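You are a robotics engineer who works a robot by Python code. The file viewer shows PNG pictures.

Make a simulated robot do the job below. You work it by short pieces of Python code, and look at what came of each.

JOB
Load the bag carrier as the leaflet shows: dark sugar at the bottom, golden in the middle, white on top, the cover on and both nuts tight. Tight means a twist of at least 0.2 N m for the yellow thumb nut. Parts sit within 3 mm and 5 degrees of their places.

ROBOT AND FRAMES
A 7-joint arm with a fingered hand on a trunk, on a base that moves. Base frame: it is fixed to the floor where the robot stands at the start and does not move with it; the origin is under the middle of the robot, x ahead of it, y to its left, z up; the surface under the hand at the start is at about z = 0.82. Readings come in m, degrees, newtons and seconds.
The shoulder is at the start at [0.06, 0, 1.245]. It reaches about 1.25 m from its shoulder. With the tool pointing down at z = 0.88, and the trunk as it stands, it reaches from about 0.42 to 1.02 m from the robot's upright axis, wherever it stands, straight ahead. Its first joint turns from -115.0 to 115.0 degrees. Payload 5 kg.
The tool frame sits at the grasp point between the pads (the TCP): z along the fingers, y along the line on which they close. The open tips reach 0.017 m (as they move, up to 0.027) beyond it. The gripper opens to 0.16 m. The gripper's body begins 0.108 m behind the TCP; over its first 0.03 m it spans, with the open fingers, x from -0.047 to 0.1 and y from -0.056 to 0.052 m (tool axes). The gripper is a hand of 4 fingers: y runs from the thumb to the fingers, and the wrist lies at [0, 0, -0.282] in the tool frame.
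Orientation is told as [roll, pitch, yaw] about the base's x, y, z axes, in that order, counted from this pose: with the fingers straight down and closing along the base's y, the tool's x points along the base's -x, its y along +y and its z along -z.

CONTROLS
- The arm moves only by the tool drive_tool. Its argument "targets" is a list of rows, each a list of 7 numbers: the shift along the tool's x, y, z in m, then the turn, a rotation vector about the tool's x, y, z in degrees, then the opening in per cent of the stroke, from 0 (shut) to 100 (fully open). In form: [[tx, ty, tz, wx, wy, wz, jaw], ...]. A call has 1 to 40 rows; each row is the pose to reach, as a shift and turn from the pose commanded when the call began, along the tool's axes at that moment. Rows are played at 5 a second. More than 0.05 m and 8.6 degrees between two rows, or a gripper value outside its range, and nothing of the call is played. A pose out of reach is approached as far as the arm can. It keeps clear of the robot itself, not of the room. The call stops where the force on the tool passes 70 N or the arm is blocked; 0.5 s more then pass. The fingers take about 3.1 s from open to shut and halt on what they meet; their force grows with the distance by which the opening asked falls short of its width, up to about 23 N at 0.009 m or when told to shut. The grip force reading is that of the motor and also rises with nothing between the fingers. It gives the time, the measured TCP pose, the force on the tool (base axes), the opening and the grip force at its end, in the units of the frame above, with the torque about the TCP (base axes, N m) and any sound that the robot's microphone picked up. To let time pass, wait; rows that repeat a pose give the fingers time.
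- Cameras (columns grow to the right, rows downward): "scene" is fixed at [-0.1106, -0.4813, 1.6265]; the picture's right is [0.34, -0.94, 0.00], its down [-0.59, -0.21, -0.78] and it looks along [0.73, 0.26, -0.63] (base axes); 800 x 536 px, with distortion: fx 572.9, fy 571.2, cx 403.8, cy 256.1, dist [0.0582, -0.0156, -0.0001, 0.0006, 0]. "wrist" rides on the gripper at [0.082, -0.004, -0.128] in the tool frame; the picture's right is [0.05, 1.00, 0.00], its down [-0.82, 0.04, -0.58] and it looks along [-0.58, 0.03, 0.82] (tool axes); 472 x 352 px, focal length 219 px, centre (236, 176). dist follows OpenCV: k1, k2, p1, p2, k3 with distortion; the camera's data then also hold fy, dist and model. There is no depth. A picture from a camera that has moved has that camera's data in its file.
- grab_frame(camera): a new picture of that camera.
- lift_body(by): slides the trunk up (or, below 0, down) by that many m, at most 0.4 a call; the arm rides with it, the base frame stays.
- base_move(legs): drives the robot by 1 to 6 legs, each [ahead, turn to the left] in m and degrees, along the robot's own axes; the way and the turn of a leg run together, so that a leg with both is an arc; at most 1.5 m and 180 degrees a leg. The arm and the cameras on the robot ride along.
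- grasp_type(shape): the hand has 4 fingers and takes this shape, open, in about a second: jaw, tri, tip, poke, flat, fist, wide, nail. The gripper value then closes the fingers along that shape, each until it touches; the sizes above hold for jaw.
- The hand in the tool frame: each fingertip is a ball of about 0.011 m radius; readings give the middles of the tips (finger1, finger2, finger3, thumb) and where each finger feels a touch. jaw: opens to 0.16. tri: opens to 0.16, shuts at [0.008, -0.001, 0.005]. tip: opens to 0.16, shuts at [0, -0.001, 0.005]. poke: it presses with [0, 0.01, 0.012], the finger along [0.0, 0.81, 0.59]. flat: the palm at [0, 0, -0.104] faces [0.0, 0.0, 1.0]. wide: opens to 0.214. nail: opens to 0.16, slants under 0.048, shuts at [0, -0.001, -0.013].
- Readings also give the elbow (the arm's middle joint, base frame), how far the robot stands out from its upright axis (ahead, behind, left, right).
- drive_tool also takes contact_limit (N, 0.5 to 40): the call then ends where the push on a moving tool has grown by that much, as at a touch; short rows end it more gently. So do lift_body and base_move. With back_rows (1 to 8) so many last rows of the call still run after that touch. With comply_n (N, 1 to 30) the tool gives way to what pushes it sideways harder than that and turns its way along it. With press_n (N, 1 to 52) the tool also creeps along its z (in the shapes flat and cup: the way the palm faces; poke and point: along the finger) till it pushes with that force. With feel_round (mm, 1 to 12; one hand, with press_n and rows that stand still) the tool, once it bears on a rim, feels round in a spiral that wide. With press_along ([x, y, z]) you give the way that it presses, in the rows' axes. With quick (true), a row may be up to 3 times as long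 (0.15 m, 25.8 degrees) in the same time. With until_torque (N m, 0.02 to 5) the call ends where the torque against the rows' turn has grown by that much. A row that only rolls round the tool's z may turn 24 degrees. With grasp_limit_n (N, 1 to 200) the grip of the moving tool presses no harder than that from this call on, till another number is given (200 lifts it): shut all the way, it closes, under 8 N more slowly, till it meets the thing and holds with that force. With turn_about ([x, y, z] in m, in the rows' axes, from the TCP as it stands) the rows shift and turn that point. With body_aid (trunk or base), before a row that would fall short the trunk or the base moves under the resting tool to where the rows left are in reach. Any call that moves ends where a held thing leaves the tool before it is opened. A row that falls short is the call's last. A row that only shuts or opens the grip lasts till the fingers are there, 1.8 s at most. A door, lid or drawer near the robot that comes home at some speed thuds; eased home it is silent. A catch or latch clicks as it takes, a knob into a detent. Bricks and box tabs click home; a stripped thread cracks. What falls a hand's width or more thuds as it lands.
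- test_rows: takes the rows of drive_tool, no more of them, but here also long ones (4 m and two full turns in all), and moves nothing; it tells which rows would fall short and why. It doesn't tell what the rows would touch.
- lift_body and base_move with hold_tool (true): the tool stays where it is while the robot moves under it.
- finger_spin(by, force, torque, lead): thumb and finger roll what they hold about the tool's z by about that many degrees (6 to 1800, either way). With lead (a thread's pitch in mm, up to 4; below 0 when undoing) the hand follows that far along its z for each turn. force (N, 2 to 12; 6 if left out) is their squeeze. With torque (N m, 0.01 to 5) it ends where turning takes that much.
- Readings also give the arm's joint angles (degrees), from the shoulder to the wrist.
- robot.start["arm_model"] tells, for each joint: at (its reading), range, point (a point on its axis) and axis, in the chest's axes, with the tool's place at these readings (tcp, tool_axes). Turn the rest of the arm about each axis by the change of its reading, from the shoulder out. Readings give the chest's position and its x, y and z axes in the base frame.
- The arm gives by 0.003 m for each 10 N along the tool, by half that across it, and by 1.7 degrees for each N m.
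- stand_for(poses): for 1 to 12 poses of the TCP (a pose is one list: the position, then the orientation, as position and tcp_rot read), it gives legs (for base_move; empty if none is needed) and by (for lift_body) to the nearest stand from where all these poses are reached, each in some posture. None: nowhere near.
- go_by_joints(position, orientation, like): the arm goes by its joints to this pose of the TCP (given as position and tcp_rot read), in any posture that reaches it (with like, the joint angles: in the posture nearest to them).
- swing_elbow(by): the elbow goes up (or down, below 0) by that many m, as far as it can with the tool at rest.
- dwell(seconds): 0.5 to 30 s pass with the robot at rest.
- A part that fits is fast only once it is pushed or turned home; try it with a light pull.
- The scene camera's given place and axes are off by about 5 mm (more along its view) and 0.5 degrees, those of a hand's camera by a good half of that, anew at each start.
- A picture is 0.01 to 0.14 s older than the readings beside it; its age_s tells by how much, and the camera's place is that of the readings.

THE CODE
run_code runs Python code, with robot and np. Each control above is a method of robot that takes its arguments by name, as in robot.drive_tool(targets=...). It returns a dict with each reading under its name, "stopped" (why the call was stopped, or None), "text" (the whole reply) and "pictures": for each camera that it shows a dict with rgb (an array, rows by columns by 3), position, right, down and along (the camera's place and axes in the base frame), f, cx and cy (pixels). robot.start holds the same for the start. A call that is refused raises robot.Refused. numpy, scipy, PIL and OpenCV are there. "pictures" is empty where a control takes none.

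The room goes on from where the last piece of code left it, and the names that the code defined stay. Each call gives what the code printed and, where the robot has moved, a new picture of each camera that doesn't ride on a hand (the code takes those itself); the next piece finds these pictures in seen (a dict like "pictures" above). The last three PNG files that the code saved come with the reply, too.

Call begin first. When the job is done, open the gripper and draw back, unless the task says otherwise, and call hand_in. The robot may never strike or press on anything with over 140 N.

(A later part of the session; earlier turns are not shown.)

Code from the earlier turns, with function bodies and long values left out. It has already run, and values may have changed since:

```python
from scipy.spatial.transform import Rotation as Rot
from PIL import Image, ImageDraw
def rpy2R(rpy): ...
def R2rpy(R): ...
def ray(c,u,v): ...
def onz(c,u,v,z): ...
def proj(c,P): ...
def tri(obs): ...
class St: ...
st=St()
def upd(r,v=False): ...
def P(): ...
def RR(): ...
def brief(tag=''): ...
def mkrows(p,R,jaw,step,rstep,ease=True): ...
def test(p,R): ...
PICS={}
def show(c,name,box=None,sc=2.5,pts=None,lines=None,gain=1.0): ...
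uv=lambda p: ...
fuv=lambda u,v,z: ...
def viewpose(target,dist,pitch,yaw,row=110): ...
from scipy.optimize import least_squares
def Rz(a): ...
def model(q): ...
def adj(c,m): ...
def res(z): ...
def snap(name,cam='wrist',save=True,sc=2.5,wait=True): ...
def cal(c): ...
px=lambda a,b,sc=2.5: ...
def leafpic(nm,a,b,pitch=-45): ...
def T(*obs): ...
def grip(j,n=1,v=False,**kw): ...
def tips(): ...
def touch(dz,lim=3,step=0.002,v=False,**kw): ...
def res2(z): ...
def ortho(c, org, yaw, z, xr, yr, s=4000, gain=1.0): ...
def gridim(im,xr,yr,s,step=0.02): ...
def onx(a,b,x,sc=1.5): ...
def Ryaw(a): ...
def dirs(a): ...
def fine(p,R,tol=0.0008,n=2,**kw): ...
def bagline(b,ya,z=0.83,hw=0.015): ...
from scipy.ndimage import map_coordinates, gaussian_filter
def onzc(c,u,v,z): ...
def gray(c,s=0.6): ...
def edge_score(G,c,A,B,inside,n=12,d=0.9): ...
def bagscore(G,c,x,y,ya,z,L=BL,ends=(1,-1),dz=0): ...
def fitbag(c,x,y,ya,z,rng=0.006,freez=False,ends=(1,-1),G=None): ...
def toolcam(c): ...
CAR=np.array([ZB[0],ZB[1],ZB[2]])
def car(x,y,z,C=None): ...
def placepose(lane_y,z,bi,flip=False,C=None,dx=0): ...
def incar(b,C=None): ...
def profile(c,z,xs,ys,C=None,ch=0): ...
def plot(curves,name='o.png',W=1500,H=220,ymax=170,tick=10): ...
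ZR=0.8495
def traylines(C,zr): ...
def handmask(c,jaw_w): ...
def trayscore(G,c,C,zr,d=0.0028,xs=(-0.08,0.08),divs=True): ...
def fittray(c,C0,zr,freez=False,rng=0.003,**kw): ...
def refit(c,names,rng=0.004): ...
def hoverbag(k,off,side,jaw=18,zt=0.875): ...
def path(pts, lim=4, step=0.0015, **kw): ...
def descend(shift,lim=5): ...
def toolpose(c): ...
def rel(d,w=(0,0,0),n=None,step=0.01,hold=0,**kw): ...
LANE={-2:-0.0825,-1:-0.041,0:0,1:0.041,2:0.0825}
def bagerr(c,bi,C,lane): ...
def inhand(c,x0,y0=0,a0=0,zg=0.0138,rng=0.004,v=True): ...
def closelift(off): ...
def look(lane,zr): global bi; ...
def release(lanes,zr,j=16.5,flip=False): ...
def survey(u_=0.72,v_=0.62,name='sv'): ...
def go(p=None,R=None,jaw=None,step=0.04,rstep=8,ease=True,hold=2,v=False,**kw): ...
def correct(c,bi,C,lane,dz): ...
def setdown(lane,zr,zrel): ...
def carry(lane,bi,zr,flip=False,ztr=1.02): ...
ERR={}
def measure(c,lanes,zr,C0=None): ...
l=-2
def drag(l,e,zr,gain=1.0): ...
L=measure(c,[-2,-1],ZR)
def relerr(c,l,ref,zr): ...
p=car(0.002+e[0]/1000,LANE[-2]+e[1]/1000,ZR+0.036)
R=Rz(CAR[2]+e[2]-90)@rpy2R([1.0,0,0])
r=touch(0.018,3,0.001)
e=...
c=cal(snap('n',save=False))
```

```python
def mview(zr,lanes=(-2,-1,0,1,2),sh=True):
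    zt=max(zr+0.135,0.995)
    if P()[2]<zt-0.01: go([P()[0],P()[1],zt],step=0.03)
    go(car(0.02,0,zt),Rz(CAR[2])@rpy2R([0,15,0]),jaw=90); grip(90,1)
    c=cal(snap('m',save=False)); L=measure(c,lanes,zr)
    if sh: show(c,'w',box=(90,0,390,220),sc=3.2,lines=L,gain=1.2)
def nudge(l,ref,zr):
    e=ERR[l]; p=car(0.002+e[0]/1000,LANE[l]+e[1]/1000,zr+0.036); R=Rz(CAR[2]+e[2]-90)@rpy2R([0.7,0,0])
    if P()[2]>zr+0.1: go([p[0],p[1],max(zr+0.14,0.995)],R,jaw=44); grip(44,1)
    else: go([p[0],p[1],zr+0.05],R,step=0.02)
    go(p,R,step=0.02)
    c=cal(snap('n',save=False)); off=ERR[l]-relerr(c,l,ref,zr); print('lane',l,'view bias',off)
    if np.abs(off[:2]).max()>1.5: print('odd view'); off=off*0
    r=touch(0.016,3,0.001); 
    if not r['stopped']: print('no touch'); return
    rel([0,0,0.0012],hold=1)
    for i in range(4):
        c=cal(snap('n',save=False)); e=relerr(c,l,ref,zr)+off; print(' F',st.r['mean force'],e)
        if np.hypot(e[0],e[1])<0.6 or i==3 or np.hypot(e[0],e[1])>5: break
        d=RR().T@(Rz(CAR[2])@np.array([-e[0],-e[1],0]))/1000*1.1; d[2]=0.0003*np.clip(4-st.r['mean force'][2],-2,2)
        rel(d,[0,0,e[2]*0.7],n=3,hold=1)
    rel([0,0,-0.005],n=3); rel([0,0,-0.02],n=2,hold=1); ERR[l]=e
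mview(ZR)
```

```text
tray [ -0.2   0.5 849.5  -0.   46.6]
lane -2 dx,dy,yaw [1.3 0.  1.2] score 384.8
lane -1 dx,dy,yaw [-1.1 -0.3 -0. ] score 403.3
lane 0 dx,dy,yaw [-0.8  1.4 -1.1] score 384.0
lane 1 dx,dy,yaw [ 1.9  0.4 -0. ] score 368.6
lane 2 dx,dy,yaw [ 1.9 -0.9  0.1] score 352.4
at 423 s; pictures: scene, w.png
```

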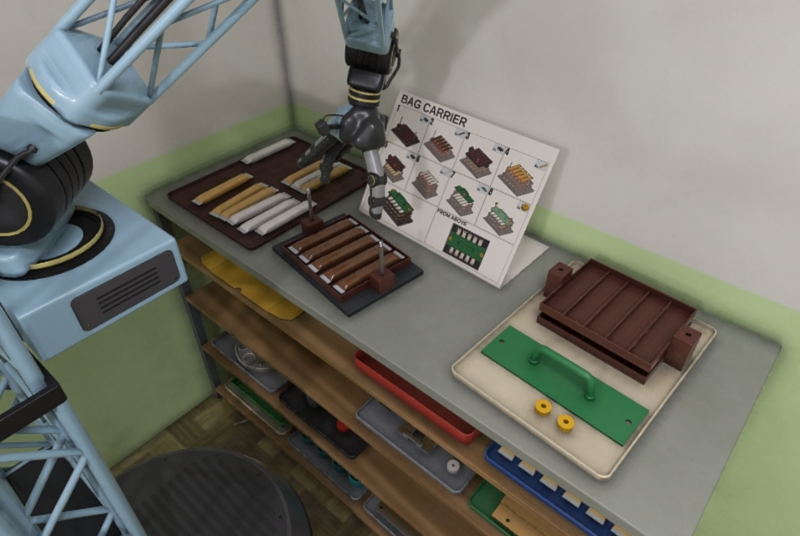

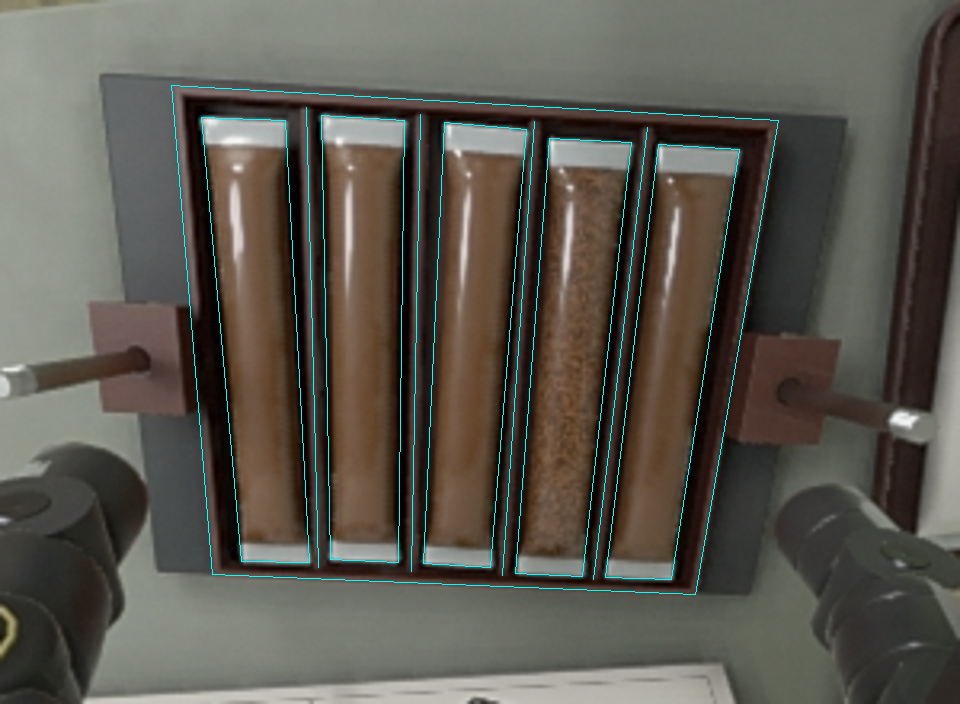

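```python
def nudge(l,ref,zr):
    sg=1 if ref>l else -1
    e=ERR[l]; p=car(0.002*sg+e[0]/1000,LANE[l]+e[1]/1000,zr+0.036); R=Rz(CAR[2]+e[2]-90*sg)@rpy2R([0.7,0,0])
    zt=max(zr+0.14,0.995); ang=np.degrees(Rot.from_matrix(RR().T@R).magnitude())
    if ang>120:
        go([P()[0],P()[1],zt],step=0.03); go(car(0,0,zt),Ryaw(CAR[2]))
    if P()[2]>zr+0.1: go([p[0],p[1],zt],R,jaw=44); grip(44,1)
    else: go([p[0],p[1],zr+0.05],R,step=0.02)
    go(p,R,step=0.02)
    c=cal(snap('n',save=False)); off=ERR[l]-relerr(c,l,ref,zr); print('lane',l,'view bias',off)
    if np.abs(off[:2]).max()>1.5: print('odd view'); off=off*0
    r=touch(0.016,3,0.001); 
    if not r['stopped']: print('no touch'); return
    rel([0,0,0.0012],hold=1)
    for i in range(4):
        c=cal(snap('n',save=False)); e=relerr(c,l,ref,zr)+off; print(' F',st.r['mean force'],e)
        if np.hypot(e[0],e[1])<0.6 or i==3 or np.hypot(e[0],e[1])>5: break
        d=RR().T@(Rz(CAR[2])@np.array([-e[0],-e[1],0]))/1000*1.1; d[2]=0.0003*np.clip(4-st.r['mean force'][2],-2,2)
        rel(d,[0,0,e[2]*0.7],n=3,hold=1)
    rel([0,0,-0.005],n=3); rel([0,0,-0.02],n=2,hold=1); ERR[l]=e
nudge(0,1,ZR); nudge(1,2,ZR); nudge(2,1,ZR)
mview(ZR)
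```

```text
lane 0 view bias [ 0.  -0.1 -0.3]
 F [-0.73, -0.12, 2.23] [-0.7  1.4 -1.3]
 F [-0.13, 0.07, 3.45] [-0.7  1.6 -1.4]
 F [-0.08, 1.23, 4.21] [-0.4  0.7 -1.3]
 F [-0.51, 0.62, 6.72] [-0.3  0.7 -1. ]
lane 1 view bias [ 0.1 -3.9  0.1]
odd view
 F [0.33, -0.46, 4.06] [ 2.   0.4 -0.1]
 F [0.45, -0.26, 3.56] [1.4 0.3 0. ]
 F [1.23, 0.04, 4.17] [0.8 0.3 0.4]
 F [1.19, -0.15, 4.89] [-0.4  0.1  0. ]
lane 2 view bias [-0.7  0.1 -0.1]
 F [-0.56, 0.05, 2.89] [ 2.  -0.5 -0.1]
 F [0.24, -1.25, 6.43] [ 1.9 -0.5 -0.1]
 F [0.74, -0.3, 4.76] [ 0.9 -0.4 -0.1]
 F [-0.39, -0.23, 3.1] [ 0.6 -0.4  0. ]
tray [ -1.    0.1 849.5   0.   46.8]
lane -2 dx,dy,yaw [1.4 0.  1.3] score 382.0
lane -1 dx,dy,yaw [-1.1 -0.3  0.1] score 406.8
lane 0 dx,dy,yaw [-0.2  0.8 -0.7] score 388.6
lane 1 dx,dy,yaw [-1.1 -0.3  0. ] score 371.0
lane 2 dx,dy,yaw [ 0.8 -0.5  0.3] score 350.3
at 481 s; pictures: scene, w.png
```

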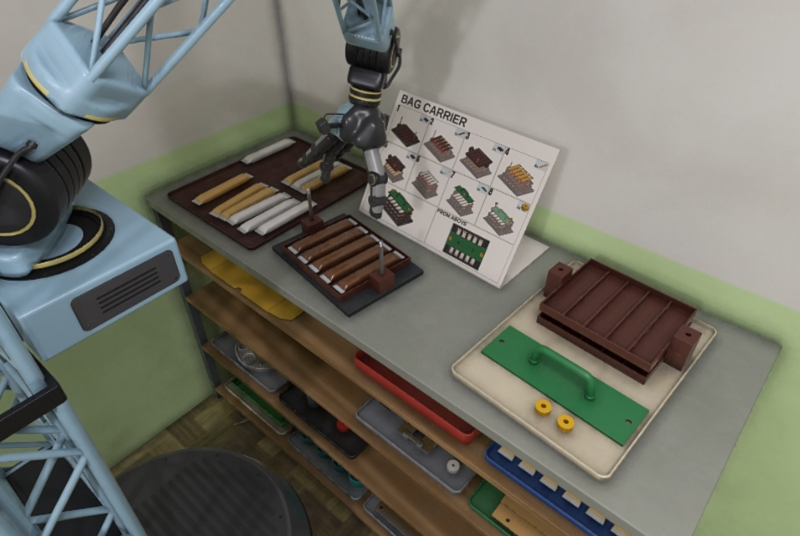

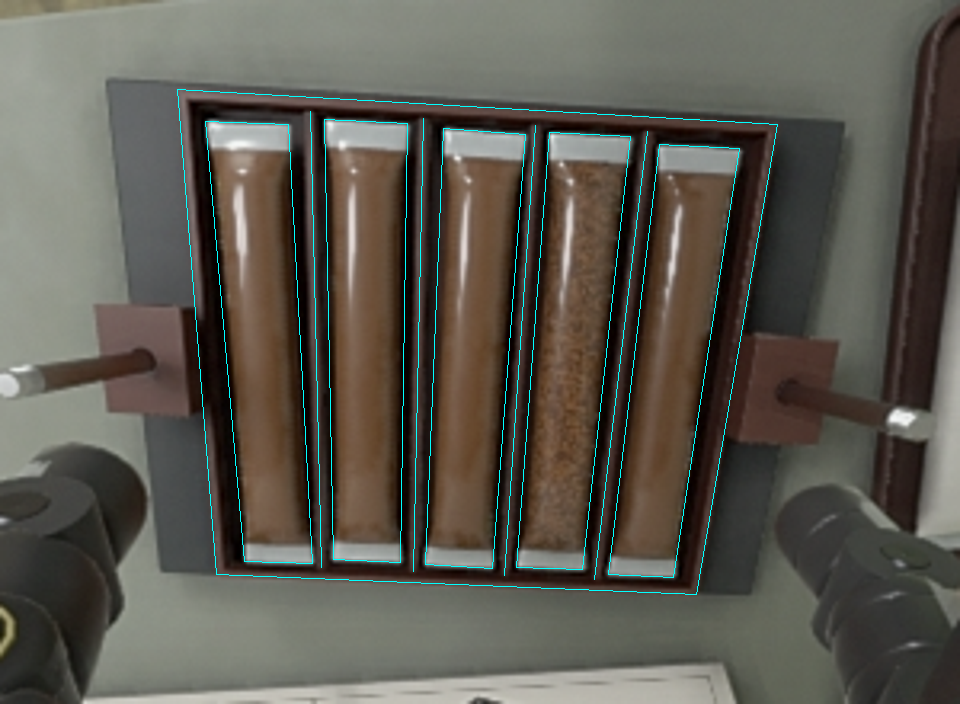

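```python
go(car(0,0,1.05),Ryaw(CAR[2]-45))
upd(robot.grasp_type(shape='wide')); st.jaw=100
for j in(100,92,85,80):
    grip(j,2); print(j,st.r['grip_width'],st.r['fingertips'])
grip(100,2)
go(car(0,-0.085,0.99),Ryaw(CAR[2]-90)); c=cal(snap('s1',save=False))
ST=lambda s,z:car(0,s*0.124,z)
def crop_at(c,Pw,r=24,sc=12):
    q=proj(c,Pw)[0]; x,y=int(round(q[0])),int(round(q[1]))
    return np.array(Image.fromarray(c['rgb']).crop((x-r,y-r,x+r,y+r)).resize((2*r*sc,2*r*sc),Image.BICUBIC))
a=crop_at(c,ST(-1,0.942))
go(car(0,-0.185,0.99),Ryaw(CAR[2]-90)); c2=cal(snap('s2',save=False))
b=crop_at(c2,ST(-1,0.942))
Image.fromarray(np.hstack([a,b])).save('o.png'); print(np.linalg.norm(c['position']-ST(-1,0.945)),np.linalg.norm(c2['position']-ST(-1,0.945)))
show(c,'w',sc=2,pts=[ST(-1,0.948),ST(-1,0.8645)])
```

```text
100 0.2117 [[0.0294, 0.1195, -0.012], [-0.0001, 0.1178, -0.0103], [-0.0297, 0.1189, -0.0124], [-0.0003, -0.1197, -0.0158]]
92 0.1967 [[0.0305, 0.1093, -0.0055], [0.0005, 0.109, -0.0059], [-0.0298, 0.109, -0.0058], [0.0, -0.1105, -0.0077]]
85 0.1846 [[0.03, 0.102, 0.0003], [0.0008, 0.101, -0.0006], [-0.0301, 0.1022, 0.0002], [-0.0002, -0.1039, -0.003]]
80 0.1749 [[0.0298, 0.0966, 0.0035], [-0.0001, 0.0961, 0.0026], [-0.0297, 0.0964, 0.0033], [-0.0002, -0.097, 0.0005]]
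0.21029173434224677 0.1742032287656298
at 494 s; pictures: scene, o.png, w.png
```

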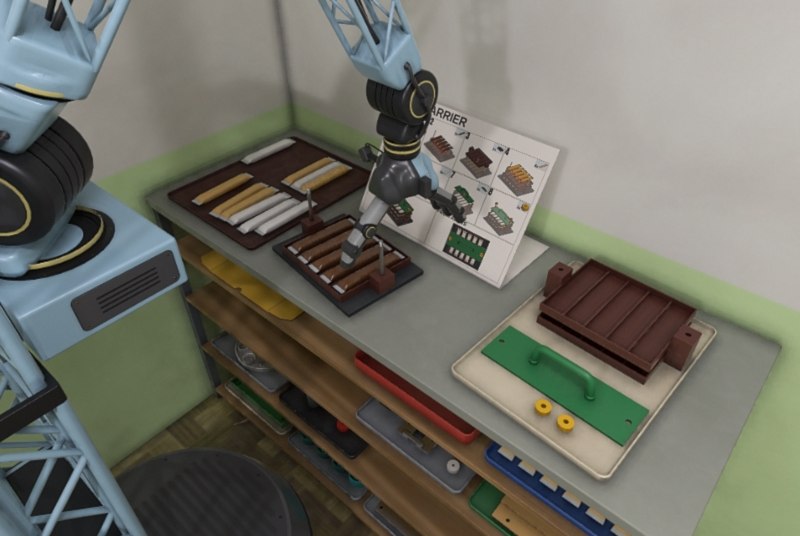

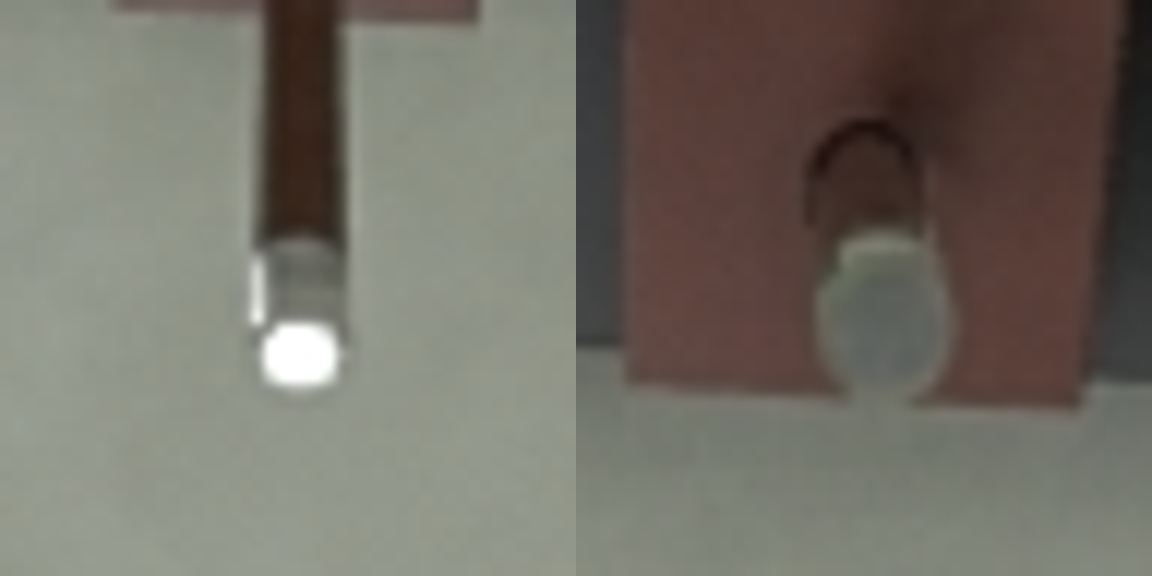

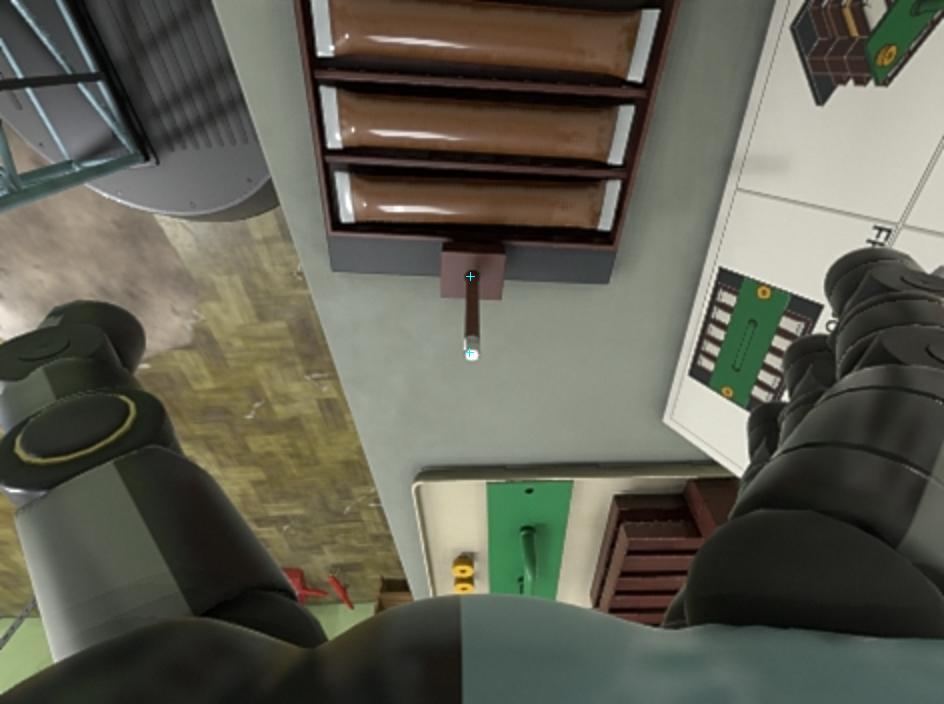

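```python
RT=Ryaw(CAR[2]-90)
go(car(0,0,1.0),RT); go(car(0,0,0.975),RT,step=0.01); snap('ref975',sc=2); brief(); print(st.r['joint angles'])
go(car(0,0,0.92),RT,step=0.02); snap('ref920',save=False); brief()
r=go(car(0,0,0.872),RT,step=0.01,contact_limit=4); snap('ref872',sc=2); brief()
go(car(0,0,0.975),RT,step=0.02); snap('ref975b',save=False); brief()
for k in('ref975','ref920','ref872','ref975b'):
    C,zr,s=fittray(cal(PICS[k]),CAR,ZR,freez=True); print(k,incar((np.array([C[0],C[1],zr]),C[2],s)),incar((toolpose(cal(PICS[k]))[0],0,0))[:3])
```

```text
t 498.3 p [0.7591, -0.0458, 0.974] rot [0.1, -0.1, -119.4] F [-0.6, 1.0, 0.8] T [0.01, -0.03, -0.02] w 0.2137 ff 0.0
[25.5, 30.3, 23.0, 129.3, -28.5, 24.9, 29.1]
 t 500.3 p [0.7576, -0.0447, 0.9223] rot [-0.2, -0.2, -119.7] F [-0.7, 0.4, 0.0] T [0.01, 0.0, -0.01] w 0.2137 ff 0.2
 t 503.6 p [0.7585, -0.0442, 0.8721] rot [0.2, 0.2, -119.8] F [-0.2, 0.3, -0.5] T [-0.01, 0.0, 0.01] w 0.2137 ff 0.1
 t 506.2 p [0.7576, -0.0448, 0.974] rot [-0.2, 0.2, -119.3] F [0.4, -0.3, -0.3] T [0.02, 0.01, -0.01] w 0.2137 ff 0.1
ref975 [  0.4   1.1 851.4   0.1  32.1] [  1.8  -0.2 973.8]
ref920 [ -0.2   2.7 851.6   0.   32.3] [  0.1   0.4 921.5]
ref872 [ -1.9   1.2 849.9  -0.1  29.5] [ -0.5  -0.1 870.9]
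ref975b [  1.5   0.8 851.7   0.3  31.9] [  0.8  -0.6 973.7]
at 506 s; pictures: scene, ref975.png, ref872.png
```

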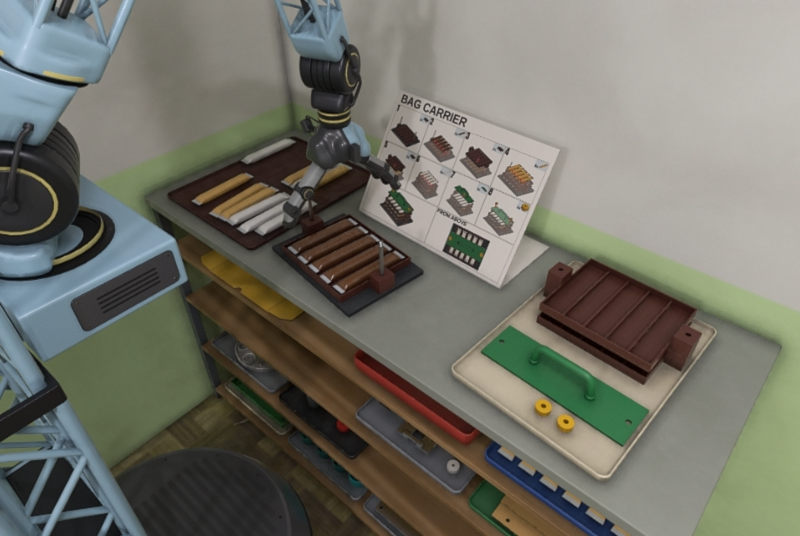

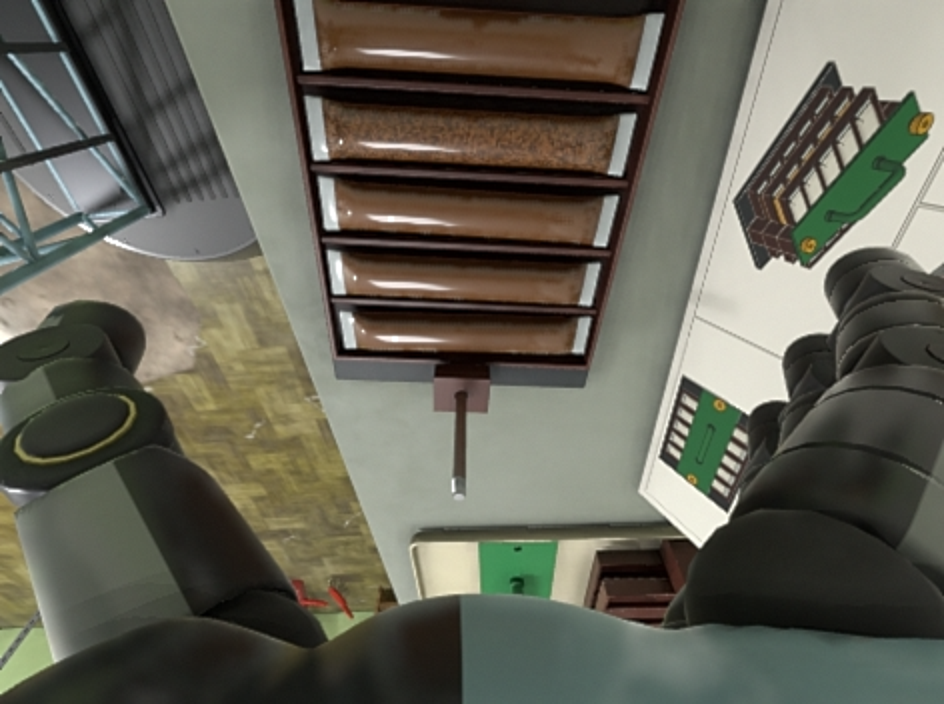

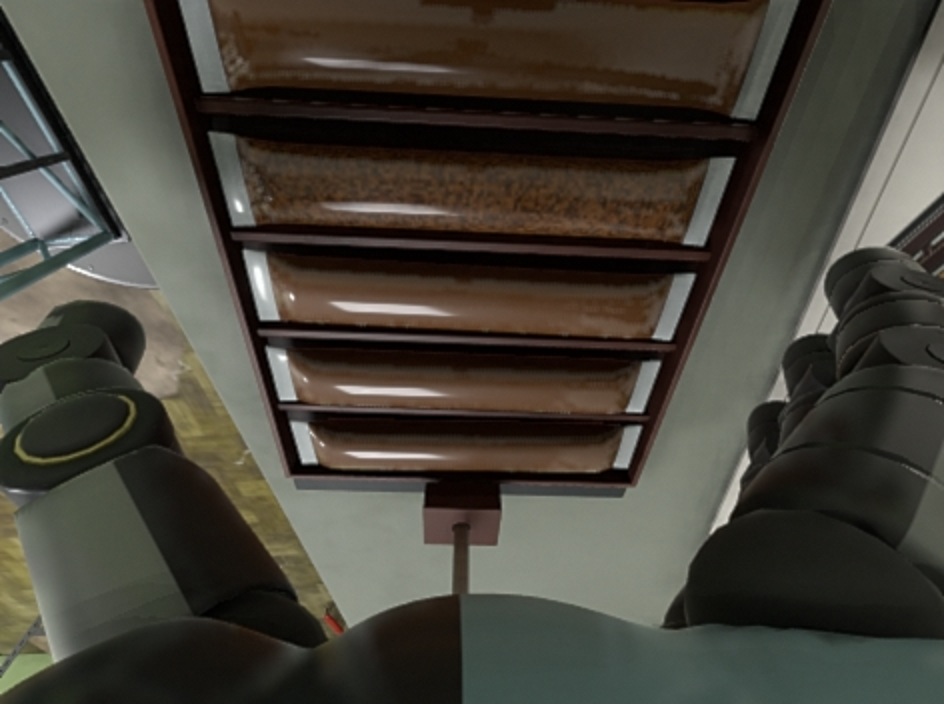

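```python
STK=np.array([0.7507,-0.6018,-24.7])
go(car(-0.02,0,1.02),RT); go(fuv(0.72,-0.28,1.02),Ryaw(STK[2]-90))
RS=Ryaw(STK[2]-90)
go(car(0,0.03,1.0,STK),RS); c=cal(snap('k1',save=False)); brief(); print(st.r['joint angles'],uv(st.r['elbow']))
C,zr,s=fittray(c,STK,0.873,freez=True,rng=0.004); print(C,zr,s)
show(c,'w',lines=traylines(C,zr),sc=2,gain=1.3)
go(car(0,0,0.93,C),Ryaw(C[2]-90)); c=cal(snap('k2',save=False)); brief()
C,zr,s=fittray(c,C,zr,freez=True,rng=0.004); print(C,zr,s)
show(c,'w0',lines=traylines(C,zr),sc=2,gain=1.3)
```

```text
t 514.2 p [0.7639, -0.574, 0.9992] rot [-0.2, -0.2, -114.8] F [-0.9, -0.2, 0.6] T [-0.02, 0.0, 0.01] w 0.2137 ff 0.0
[51.2, 61.4, 27.4, 60.5, -27.1, 63.8, -20.9] [ 0.5382 -0.0565  1.4529]
[  0.7494  -0.6014 -24.6704] 0.8750599039733463 33.169478266729904
 t 516.1 p [0.7517, -0.6019, 0.9321] rot [0.1, 0.1, -114.3] F [-0.5, 0.1, -0.4] T [-0.04, -0.01, 0.0] w 0.2137 ff 0.0
[  0.7504  -0.6008 -24.6762] 0.8763619993118223 30.019320420138843
at 516 s; pictures: scene, w.png, w0.png
```

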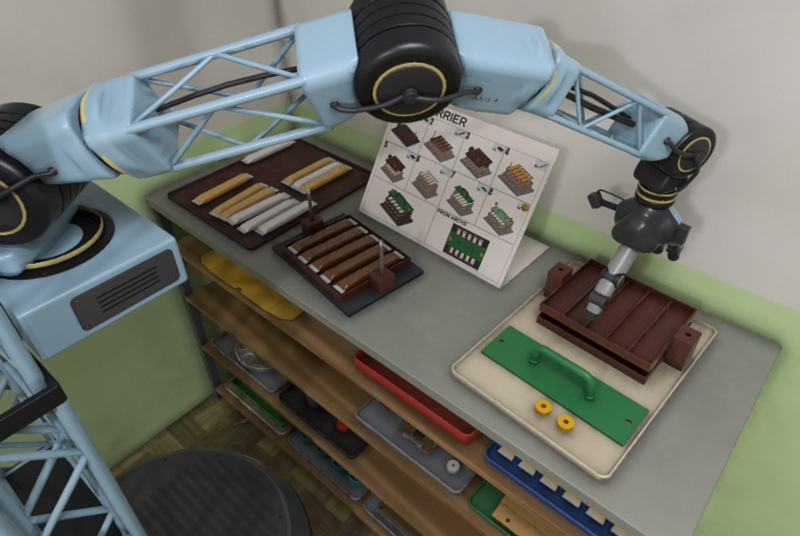

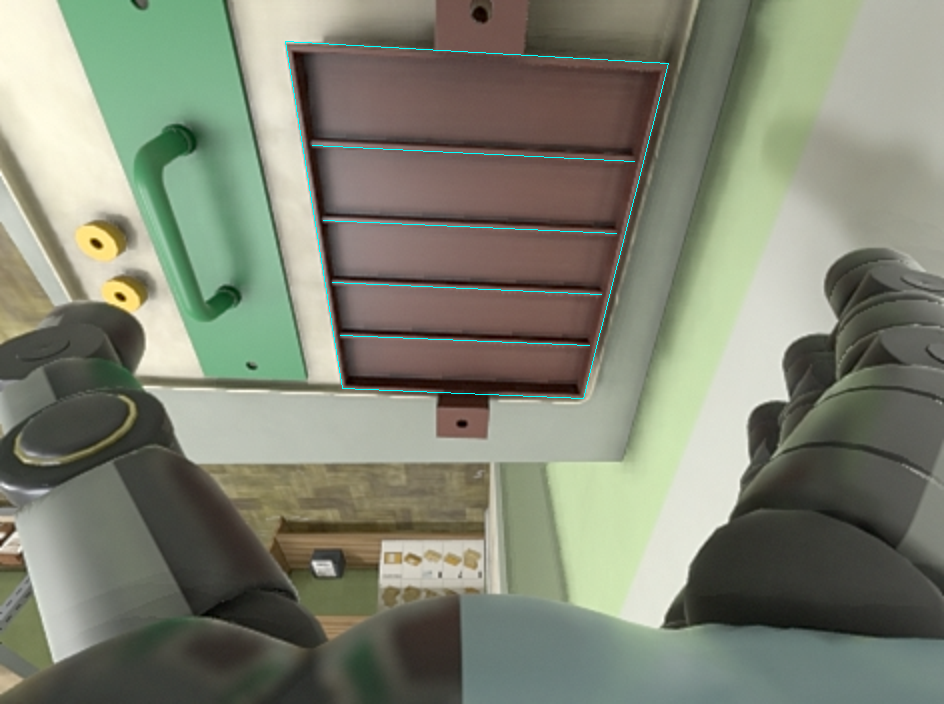

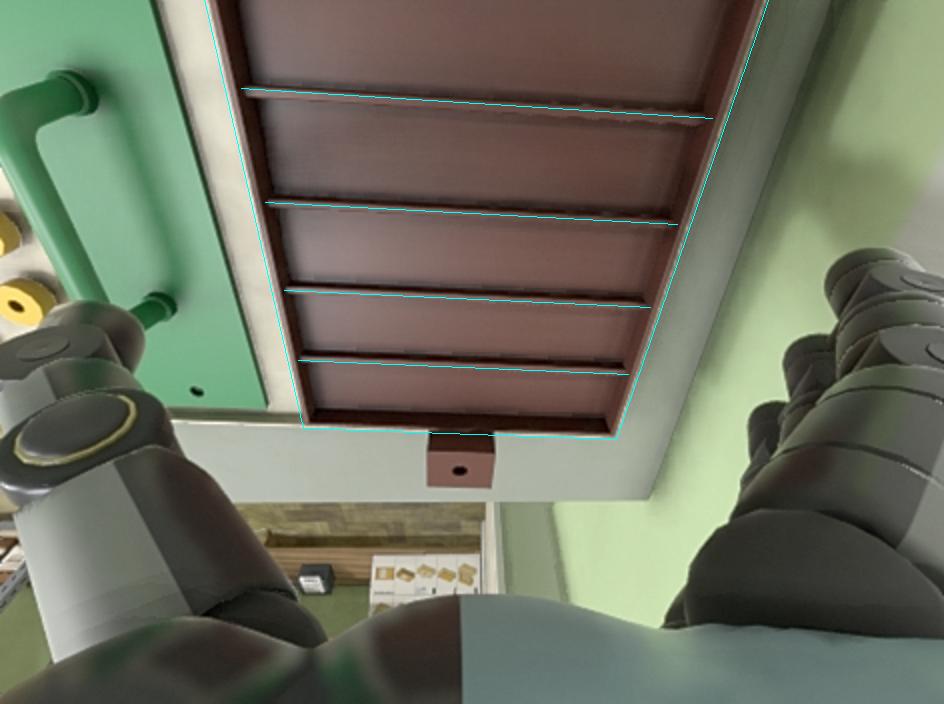

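```python
STK=np.array([0.7502,-0.6010,-24.67]); RS=Ryaw(STK[2]-90)
go(car(0.001,0,0.90,STK),RS,jaw=94,step=0.02)
r=go(car(0.001,0,0.8645,STK),RS,step=0.008,contact_limit=4); c=cal(snap('k3',save=False)); brief(); print(st.r.get('touch'))
r=grip(70,3,grasp_limit_n=7); brief(); print(r.get('touch'),r['fingertips'])
r=grip(70,3,grasp_limit_n=16); brief(); print(r.get('touch'),r['fingertips'])
c=cal(snap('k4',save=False)); show(c,'w',lines=traylines(STK,0.875),sc=2,gain=1.3)
show(snap('s',cam='scene',save=False,wait=False),'s1',box=(520,190,740,400),sc=4)
```

```text
t 520.3 p [0.7504, -0.6002, 0.8622] rot [-0.1, -0.2, -114.8] F [-0.4, 0.4, 0.2] T [0.01, -0.01, 0.03] w 0.1985 ff 0.1
None
 t 521.7 p [0.7506, -0.6, 0.8669] rot [-0.3, -0.3, -114.8] F [-2.3, 0.7, 2.1] T [0.03, 0.1, -0.05] w 0.1827 ff 7.0
[[0.0296, 0.0929, -0.0121], [0.0001, 0.0935, -0.0121], [-0.029, 0.0937, -0.0122], [-0.0001, -0.0935, -0.0091]] [[0.03, 0.1048, -0.0022], [0.0, 0.1058, -0.0027], [-0.0304, 0.1053, -0.0024], [0.0009, -0.1049, -0.003]]
 t 522.5 p [0.7508, -0.6001, 0.8669] rot [-0.3, -0.3, -114.8] F [-0.9, -0.2, 2.5] T [0.02, 0.16, 0.01] w 0.1846 ff 15.5
[[0.0306, 0.0929, -0.0113], [-0.0001, 0.0935, -0.0122], [-0.0297, 0.0939, -0.0125], [0.0001, -0.0931, -0.0085]] [[0.0303, 0.1035, -0.002], [-0.0002, 0.1054, -0.0019], [-0.0304, 0.1053, -0.0024], [-0.0001, -0.1036, -0.0032]]
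at 523 s; pictures: scene, w.png, s1.png
```

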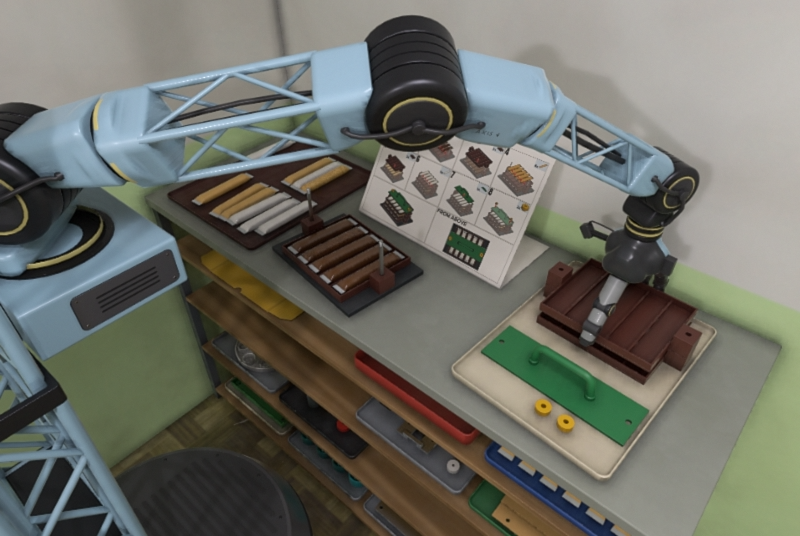

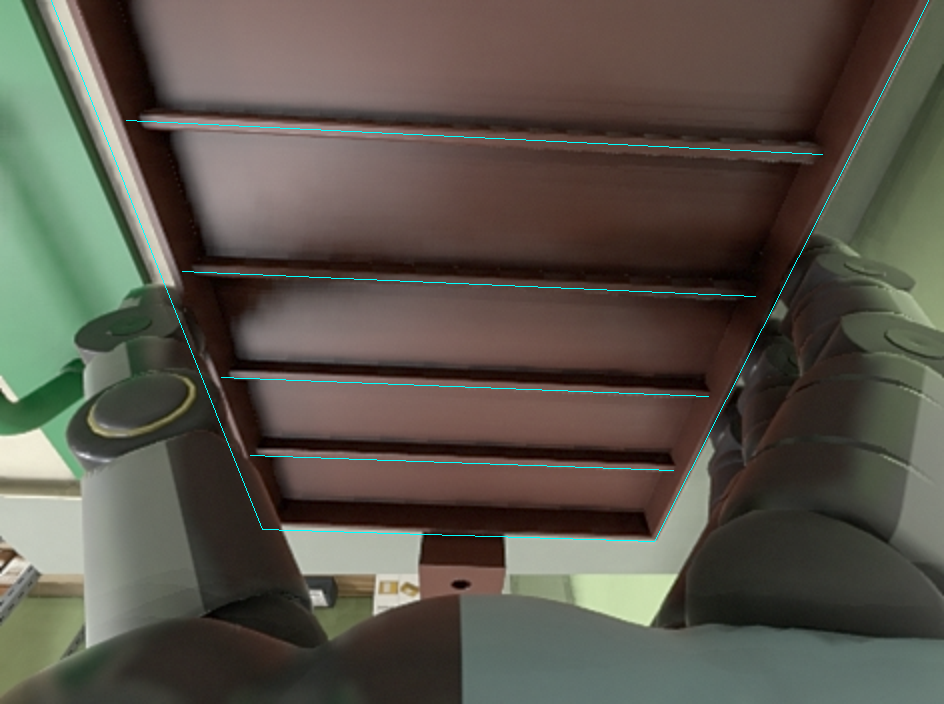

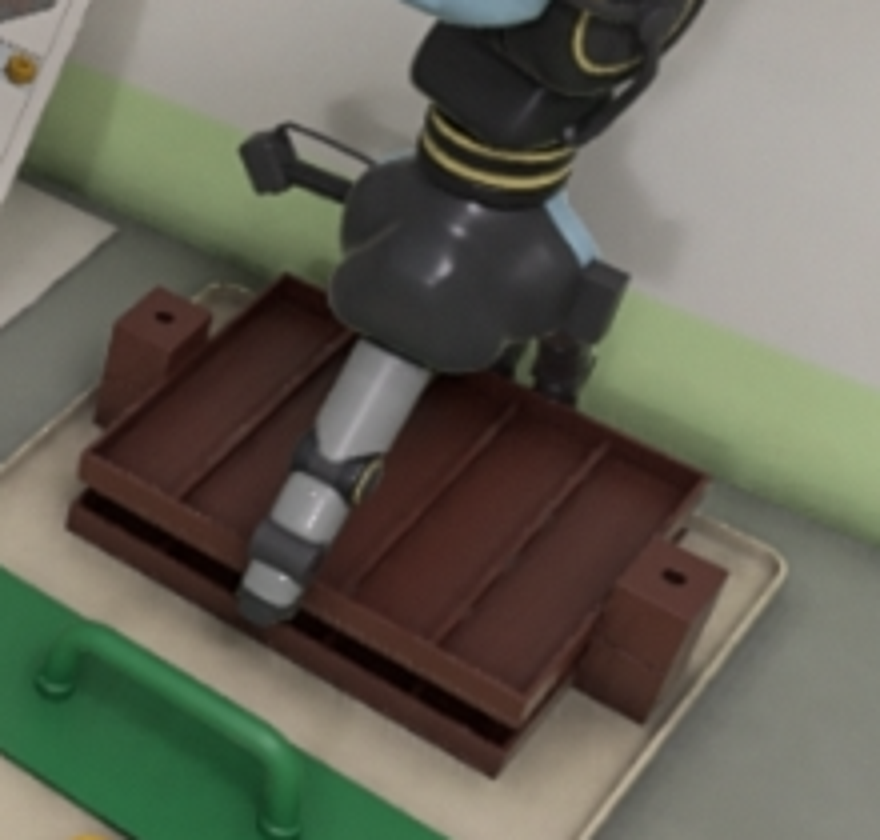

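```python
r=go(P()+[0,0,0.04],step=0.008); brief(); print(r.get('touch'))
upd(robot.dwell(seconds=2)); print(st.r['mean force'],st.r['wrist_torque'])
c=cal(snap('k5',save=False)); show(c,'w',sc=2.5,gain=1.3)
show(snap('s',cam='scene',save=False,wait=False),'s1',box=(520,170,740,400),sc=4)
```

```text
t 525.1 p [0.7515, -0.6014, 0.904] rot [-0.2, -0.3, -114.8] F [-0.6, -0.6, -2.5] T [0.0, 0.01, -0.01] w 0.1805 ff 16.0
[[0.03, 0.0937, -0.0106], [-0.0008, 0.0939, -0.0116], [-0.0299, 0.0939, -0.0117], [-0.0001, -0.0922, -0.0074]]
[0.06, 0.03, -2.26] [0.01, 0.0, 0.01]
at 528 s; pictures: scene, w.png, s1.png
```

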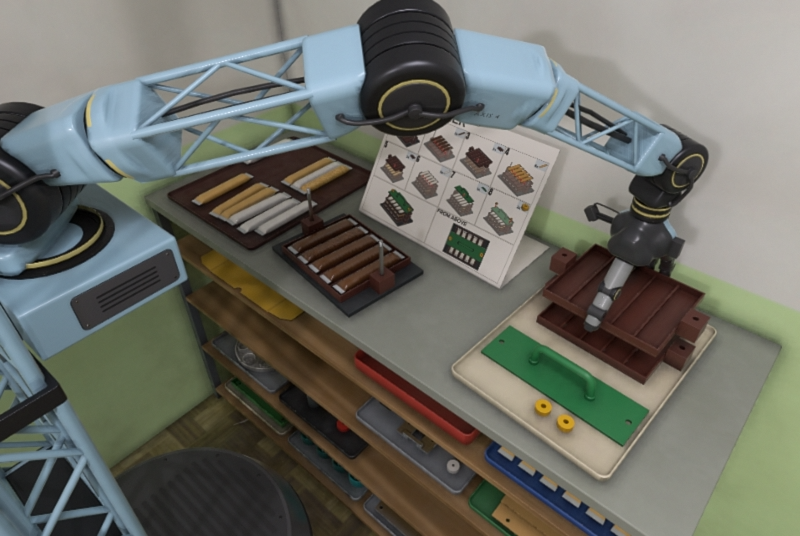

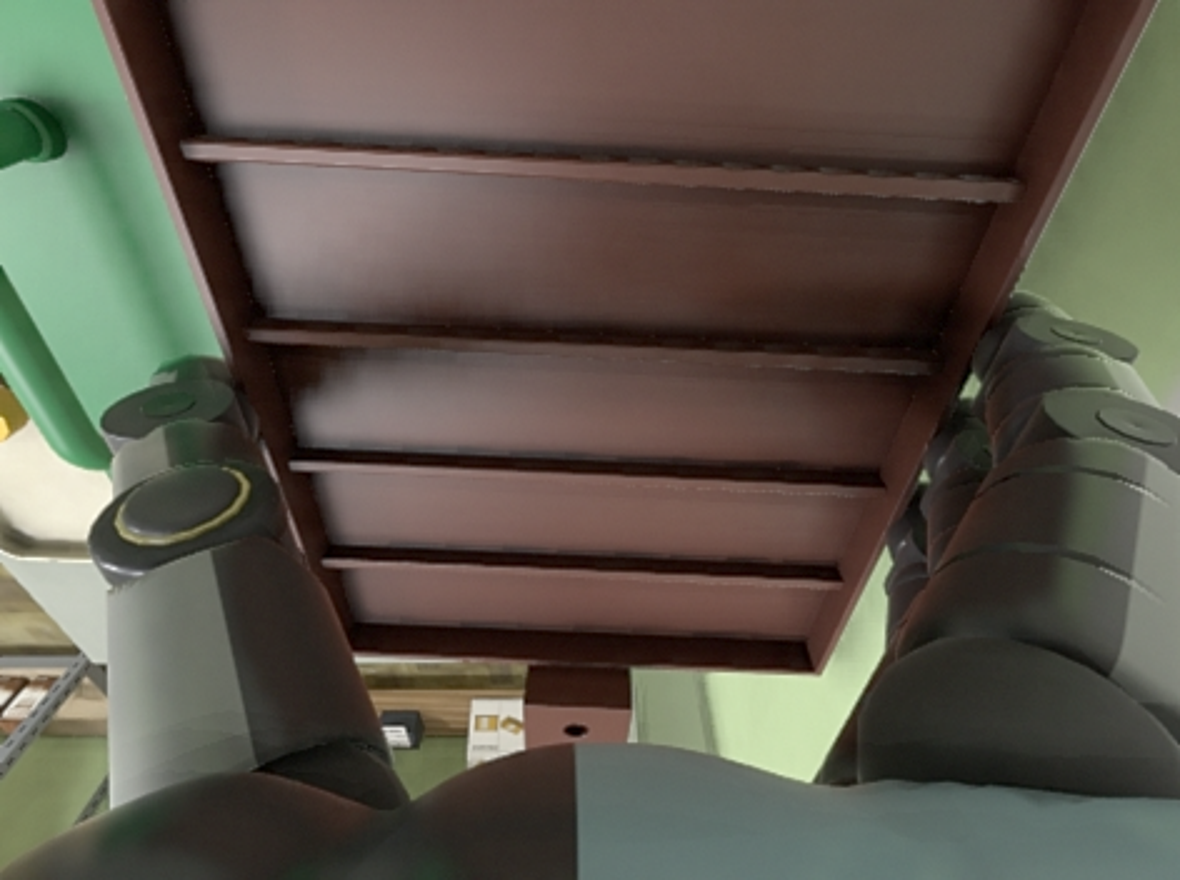

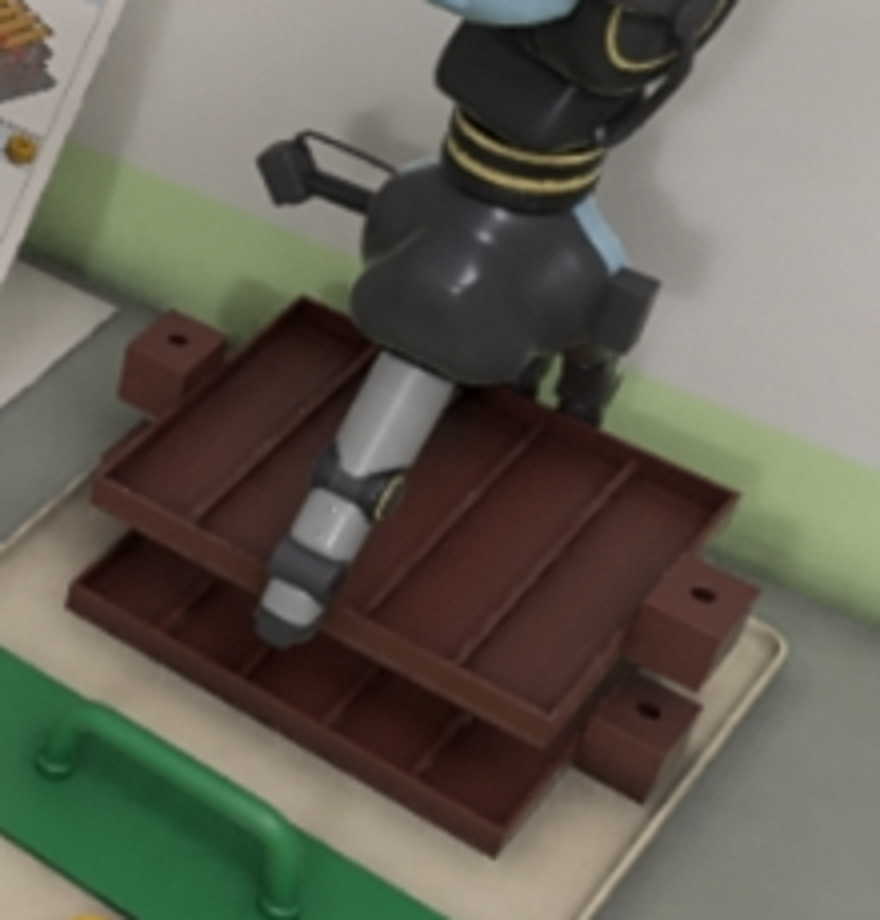

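```python
DIM=dict(a=0.0915,b=0.107,t=0.003,dd=0.0045,h=0.015,g=0.0195,go=0.1386,pit=0.041,dw=0.0015)
def tray_edges(D):
    a,b,t,dd,h,g,go_,pit,dw=[D[k] for k in('a','b','t','dd','h','g','go','pit','dw')]
    E=[]  # A,B,inside dir,tag
    for s in(1,-1):
        E.append(([s*a,-b,0],[s*a,b,0],[-s,0,0],'out'))
        E.append(([s*(a-t),-b+t,0],[s*(a-t),b-t,0],[s,0,0],'in'))
        for x0,x1 in((-a,-g-0.004),(g+0.004,a)): E.append(([x0,s*b,0],[x1,s*b,0],[0,-s,0],'out'))
        E.append(([-a+t,s*(b-t),0],[a-t,s*(b-t),0],[0,s,0],'in'))
        E.append(([-g,s*go_,h],[g,s*go_,h],[0,-s,0],'lug'))
        E.append(([-g,s*b,h],[g,s*b,h],[0,s,0],'lugi'))
        for u in(1,-1): E.append(([u*g,s*b,h],[u*g,s*go_,h],[-u,0,0],'lug'))
    for k in(-1.5,-.5,.5,1.5):
        for s in(1,-1): E.append(([-a+0.008,k*pit+s*dw,-dd],[a-0.008,k*pit+s*dw,-dd],[0,-s,0],'div'))
    return E
def samples(E,ds=0.005):
    S=[]
    for i,(A,B,n,tag) in enumerate(E):
        L=np.linalg.norm(np.subtract(B,A)); m=max(3,int(L/ds))
        for t in(np.arange(m)+.5)/m*0.9+0.05: S.append((i,t))
    return np.array(S)
def spts(E,S):
    A=np.array([e[0] for e in E],float);B=np.array([e[1] for e in E],float);N=np.array([e[2] for e in E],float); i=S[:,0].astype(int)
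    d=(B-A)[i]; return A[i]+d*S[:,1:2], d/np.linalg.norm(d,axis=1)[:,None], N[i]
def pose6(q,base): # q: mm, deg about the object's own axes
    p0,R0_=base; return p0+R0_@(np.array(q[:3])/1000), R0_@Rot.from_rotvec(q[3:6],degrees=True).as_matrix()
def find_edges(c,E,S,pose,rng,incolor,ridge_tags=('in','div','lugi'),minmag=4):
    X,Tn,N=spts(E,S); p,R=pose; W=X@R.T+p
    q=proj(c,W); tt=proj(c,W+Tn@R.T*0.001)-q; tt/=np.linalg.norm(tt,axis=1)[:,None]; nn=np.c_[-tt[:,1],tt[:,0]]
    sg=np.sign(((proj(c,W+N@R.T*0.001)-q)*nn).sum(1)); nn*=sg[:,None]
    o=np.arange(-rng-1,rng+1.01,0.125); al=np.array([-2,-1,0,1,2.])
    Z=q[:,None,None,:]+nn[:,None,None,:]*o[None,:,None,None]+tt[:,None,None,:]*al[None,None,:,None]
    if 'coef' not in c:
        from scipy.ndimage import spline_filter
        c['coef']=[spline_filter(gaussian_filter(c['rgb'][...,k].astype(float),0.45),3) for k in range(3)]
    V_=np.stack([map_coordinates(c['coef'][k],[Z[...,1],Z[...,0]],order=3,prefilter=False,mode='nearest').mean(2) for k in range(3)],-1)
    Dv=(V_[:,8:]-V_[:,:-8]); oo=o[4:-4]
    tags=[E[int(i)][3] for i in S[:,0]]; isr=np.array([t in ridge_tags for t in tags])
    mag=np.where(isr[:,None],Dv[...,0],np.linalg.norm(Dv,axis=2)/1.5)
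    k=np.argmax(mag*np.exp(-0.5*(oo/(rng*1.2))**2),1); ar=np.arange(len(k))
    for it in range(6):
        k=np.clip(k,1,len(oo)-2); k=k+(mag[ar,k+1]>mag[ar,k])*1-(mag[ar,k-1]>mag[ar,k])*1
    ok=(k>0)&(k<len(oo)-1); k=np.clip(k,1,len(oo)-2)
    y0,y1,y2=mag[ar,k-1],mag[ar,k],mag[ar,k+1]; off=oo[k]+0.125*np.clip(0.5*(y0-y2)/(y0-2*y1+y2-1e-9),-1,1)
    H,Wd=c['rgb'].shape[:2]; ok&=(y1>minmag)&(q[:,0]>3)&(q[:,0]<Wd-4)&(q[:,1]>3)&(q[:,1]<H-4)&((W-c['position'])@c['along']>0.02)
    ins=V_[ar,np.minimum(k+4+10,len(o)-1)]; ok&=incolor(ins)
    return q+nn*off[:,None],nn,ok,y1
red=lambda v:(v[:,0]>v[:,1]*1.12+2)
def fit6(c,base,D=None,free=(0,1,2,3,4,5),rngs=(3,2,1.2,1.0),E=None,incolor=red,usetags=None,prior=None,mask=None,ds=0.005):
    if E is None: E=tray_edges(D or DIM)
    if usetags: E=[e for e in E if e[3] in usetags]
    S=samples(E,ds); X,_,_=spts(E,S); q=np.zeros(6); free=list(free)
    for rng in rngs:
        m,nn,ok,mg=find_edges(c,E,S,pose6(q,base),rng,incolor)
        if mask is not None: ok&=~mask[np.clip(m[:,1].round().astype(int),0,351),np.clip(m[:,0].round().astype(int),0,471)]
        def f(z):
            qq=q.copy(); qq[free]=z; p,R=pose6(qq,base); r=((proj(c,X[ok]@R.T+p)-m[ok])*nn[ok]).sum(1)
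            return r if prior is None else np.r_[r,(qq/np.array(prior)*0.25)[free]]
        s=least_squares(f,q[free],loss='cauchy',f_scale=0.3); q[free]=s.x
    r=f(s.x)[:ok.sum()]; sd=np.sqrt(np.diag(np.linalg.pinv(s.jac.T@s.jac)))*0.25
    return dict(q=q,pose=pose6(q,base),m=m[ok],nn=nn[ok],S=S[ok],r=r,E=E,sd=sd,mad=np.median(np.abs(r)),n=ok.sum())
def showfit(c,F,name,sc=2.5,gain=1.3,box=None):
    show(c,name,sc=sc,gain=gain,box=box); im=Image.open(name+'.png'); d=ImageDraw.Draw(im); b=box or(0,0)
    for q,r in zip(F['m'],F['r']):
        x,y=(q+.5-b[:2])*sc-.5; d.ellipse([x-1.5,y-1.5,x+1.5,y+1.5],fill=(0,255,0) if abs(r)<0.4 else (255,255,0) if abs(r)<0.8 else (255,0,0))
    im.save(name+'.png')
def basepose(C,z): return np.array([C[0],C[1],z]),Rz(C[2])
FS=[]
for k,C,z in(('k1',STK,0.875),('k2',STK,0.875),('k3',STK,0.875),('p1',STK,0.875),('ref975',CAR,0.851),('ref920',CAR,0.851),('ref872',CAR,0.851),('m',CAR,0.851)):
    c=cal(PICS[k]); F=fit6(c,basepose(C,z)); FS.append((c,F)); print(k,F['q'].round(2),F['sd'].round(2),F['n'],round(F['mad'],2))
showfit(*FS[1],'w'); showfit(*FS[6],'w0')
```

```text
k1 [-0.86  0.7   1.26 -0.07  0.1  -0.08] [0.05 0.04 0.08 0.05 0.09 0.03] 493 0.15
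k2 [-0.62 -0.4  -1.45  0.23 -0.11  0.  ] [0.07 0.03 0.07 0.05 0.09 0.03] 484 0.22
k3 [-0.3  -0.19 -2.33 -0.03  0.04  0.05] [0.06 0.03 0.03 0.02 0.05 0.02] 431 0.29
p1 [-0.38 -0.97 -1.55 -0.15 -0.22  0.05] [0.04 0.05 0.11 0.11 0.11 0.03] 567 0.23
ref975 [ 0.59  0.74 -0.11  0.2   0.37  0.01] [0.08 0.05 0.08 0.06 0.17 0.03] 380 0.14
ref920 [ 1.05  1.74 -0.8   0.1   0.18 -0.09] [0.1  0.03 0.08 0.06 0.13 0.04] 382 0.16
ref872 [-0.2   0.53 -2.02 -0.01  0.22 -0.08] [0.08 0.03 0.05 0.04 0.08 0.03] 355 0.17
m [-1.03 -0.4  -1.    0.66  0.04  0.09] [0.06 0.05 0.1  0.1  0.11 0.03] 579 0.29
at 528 s; pictures: w.png, w0.png
```

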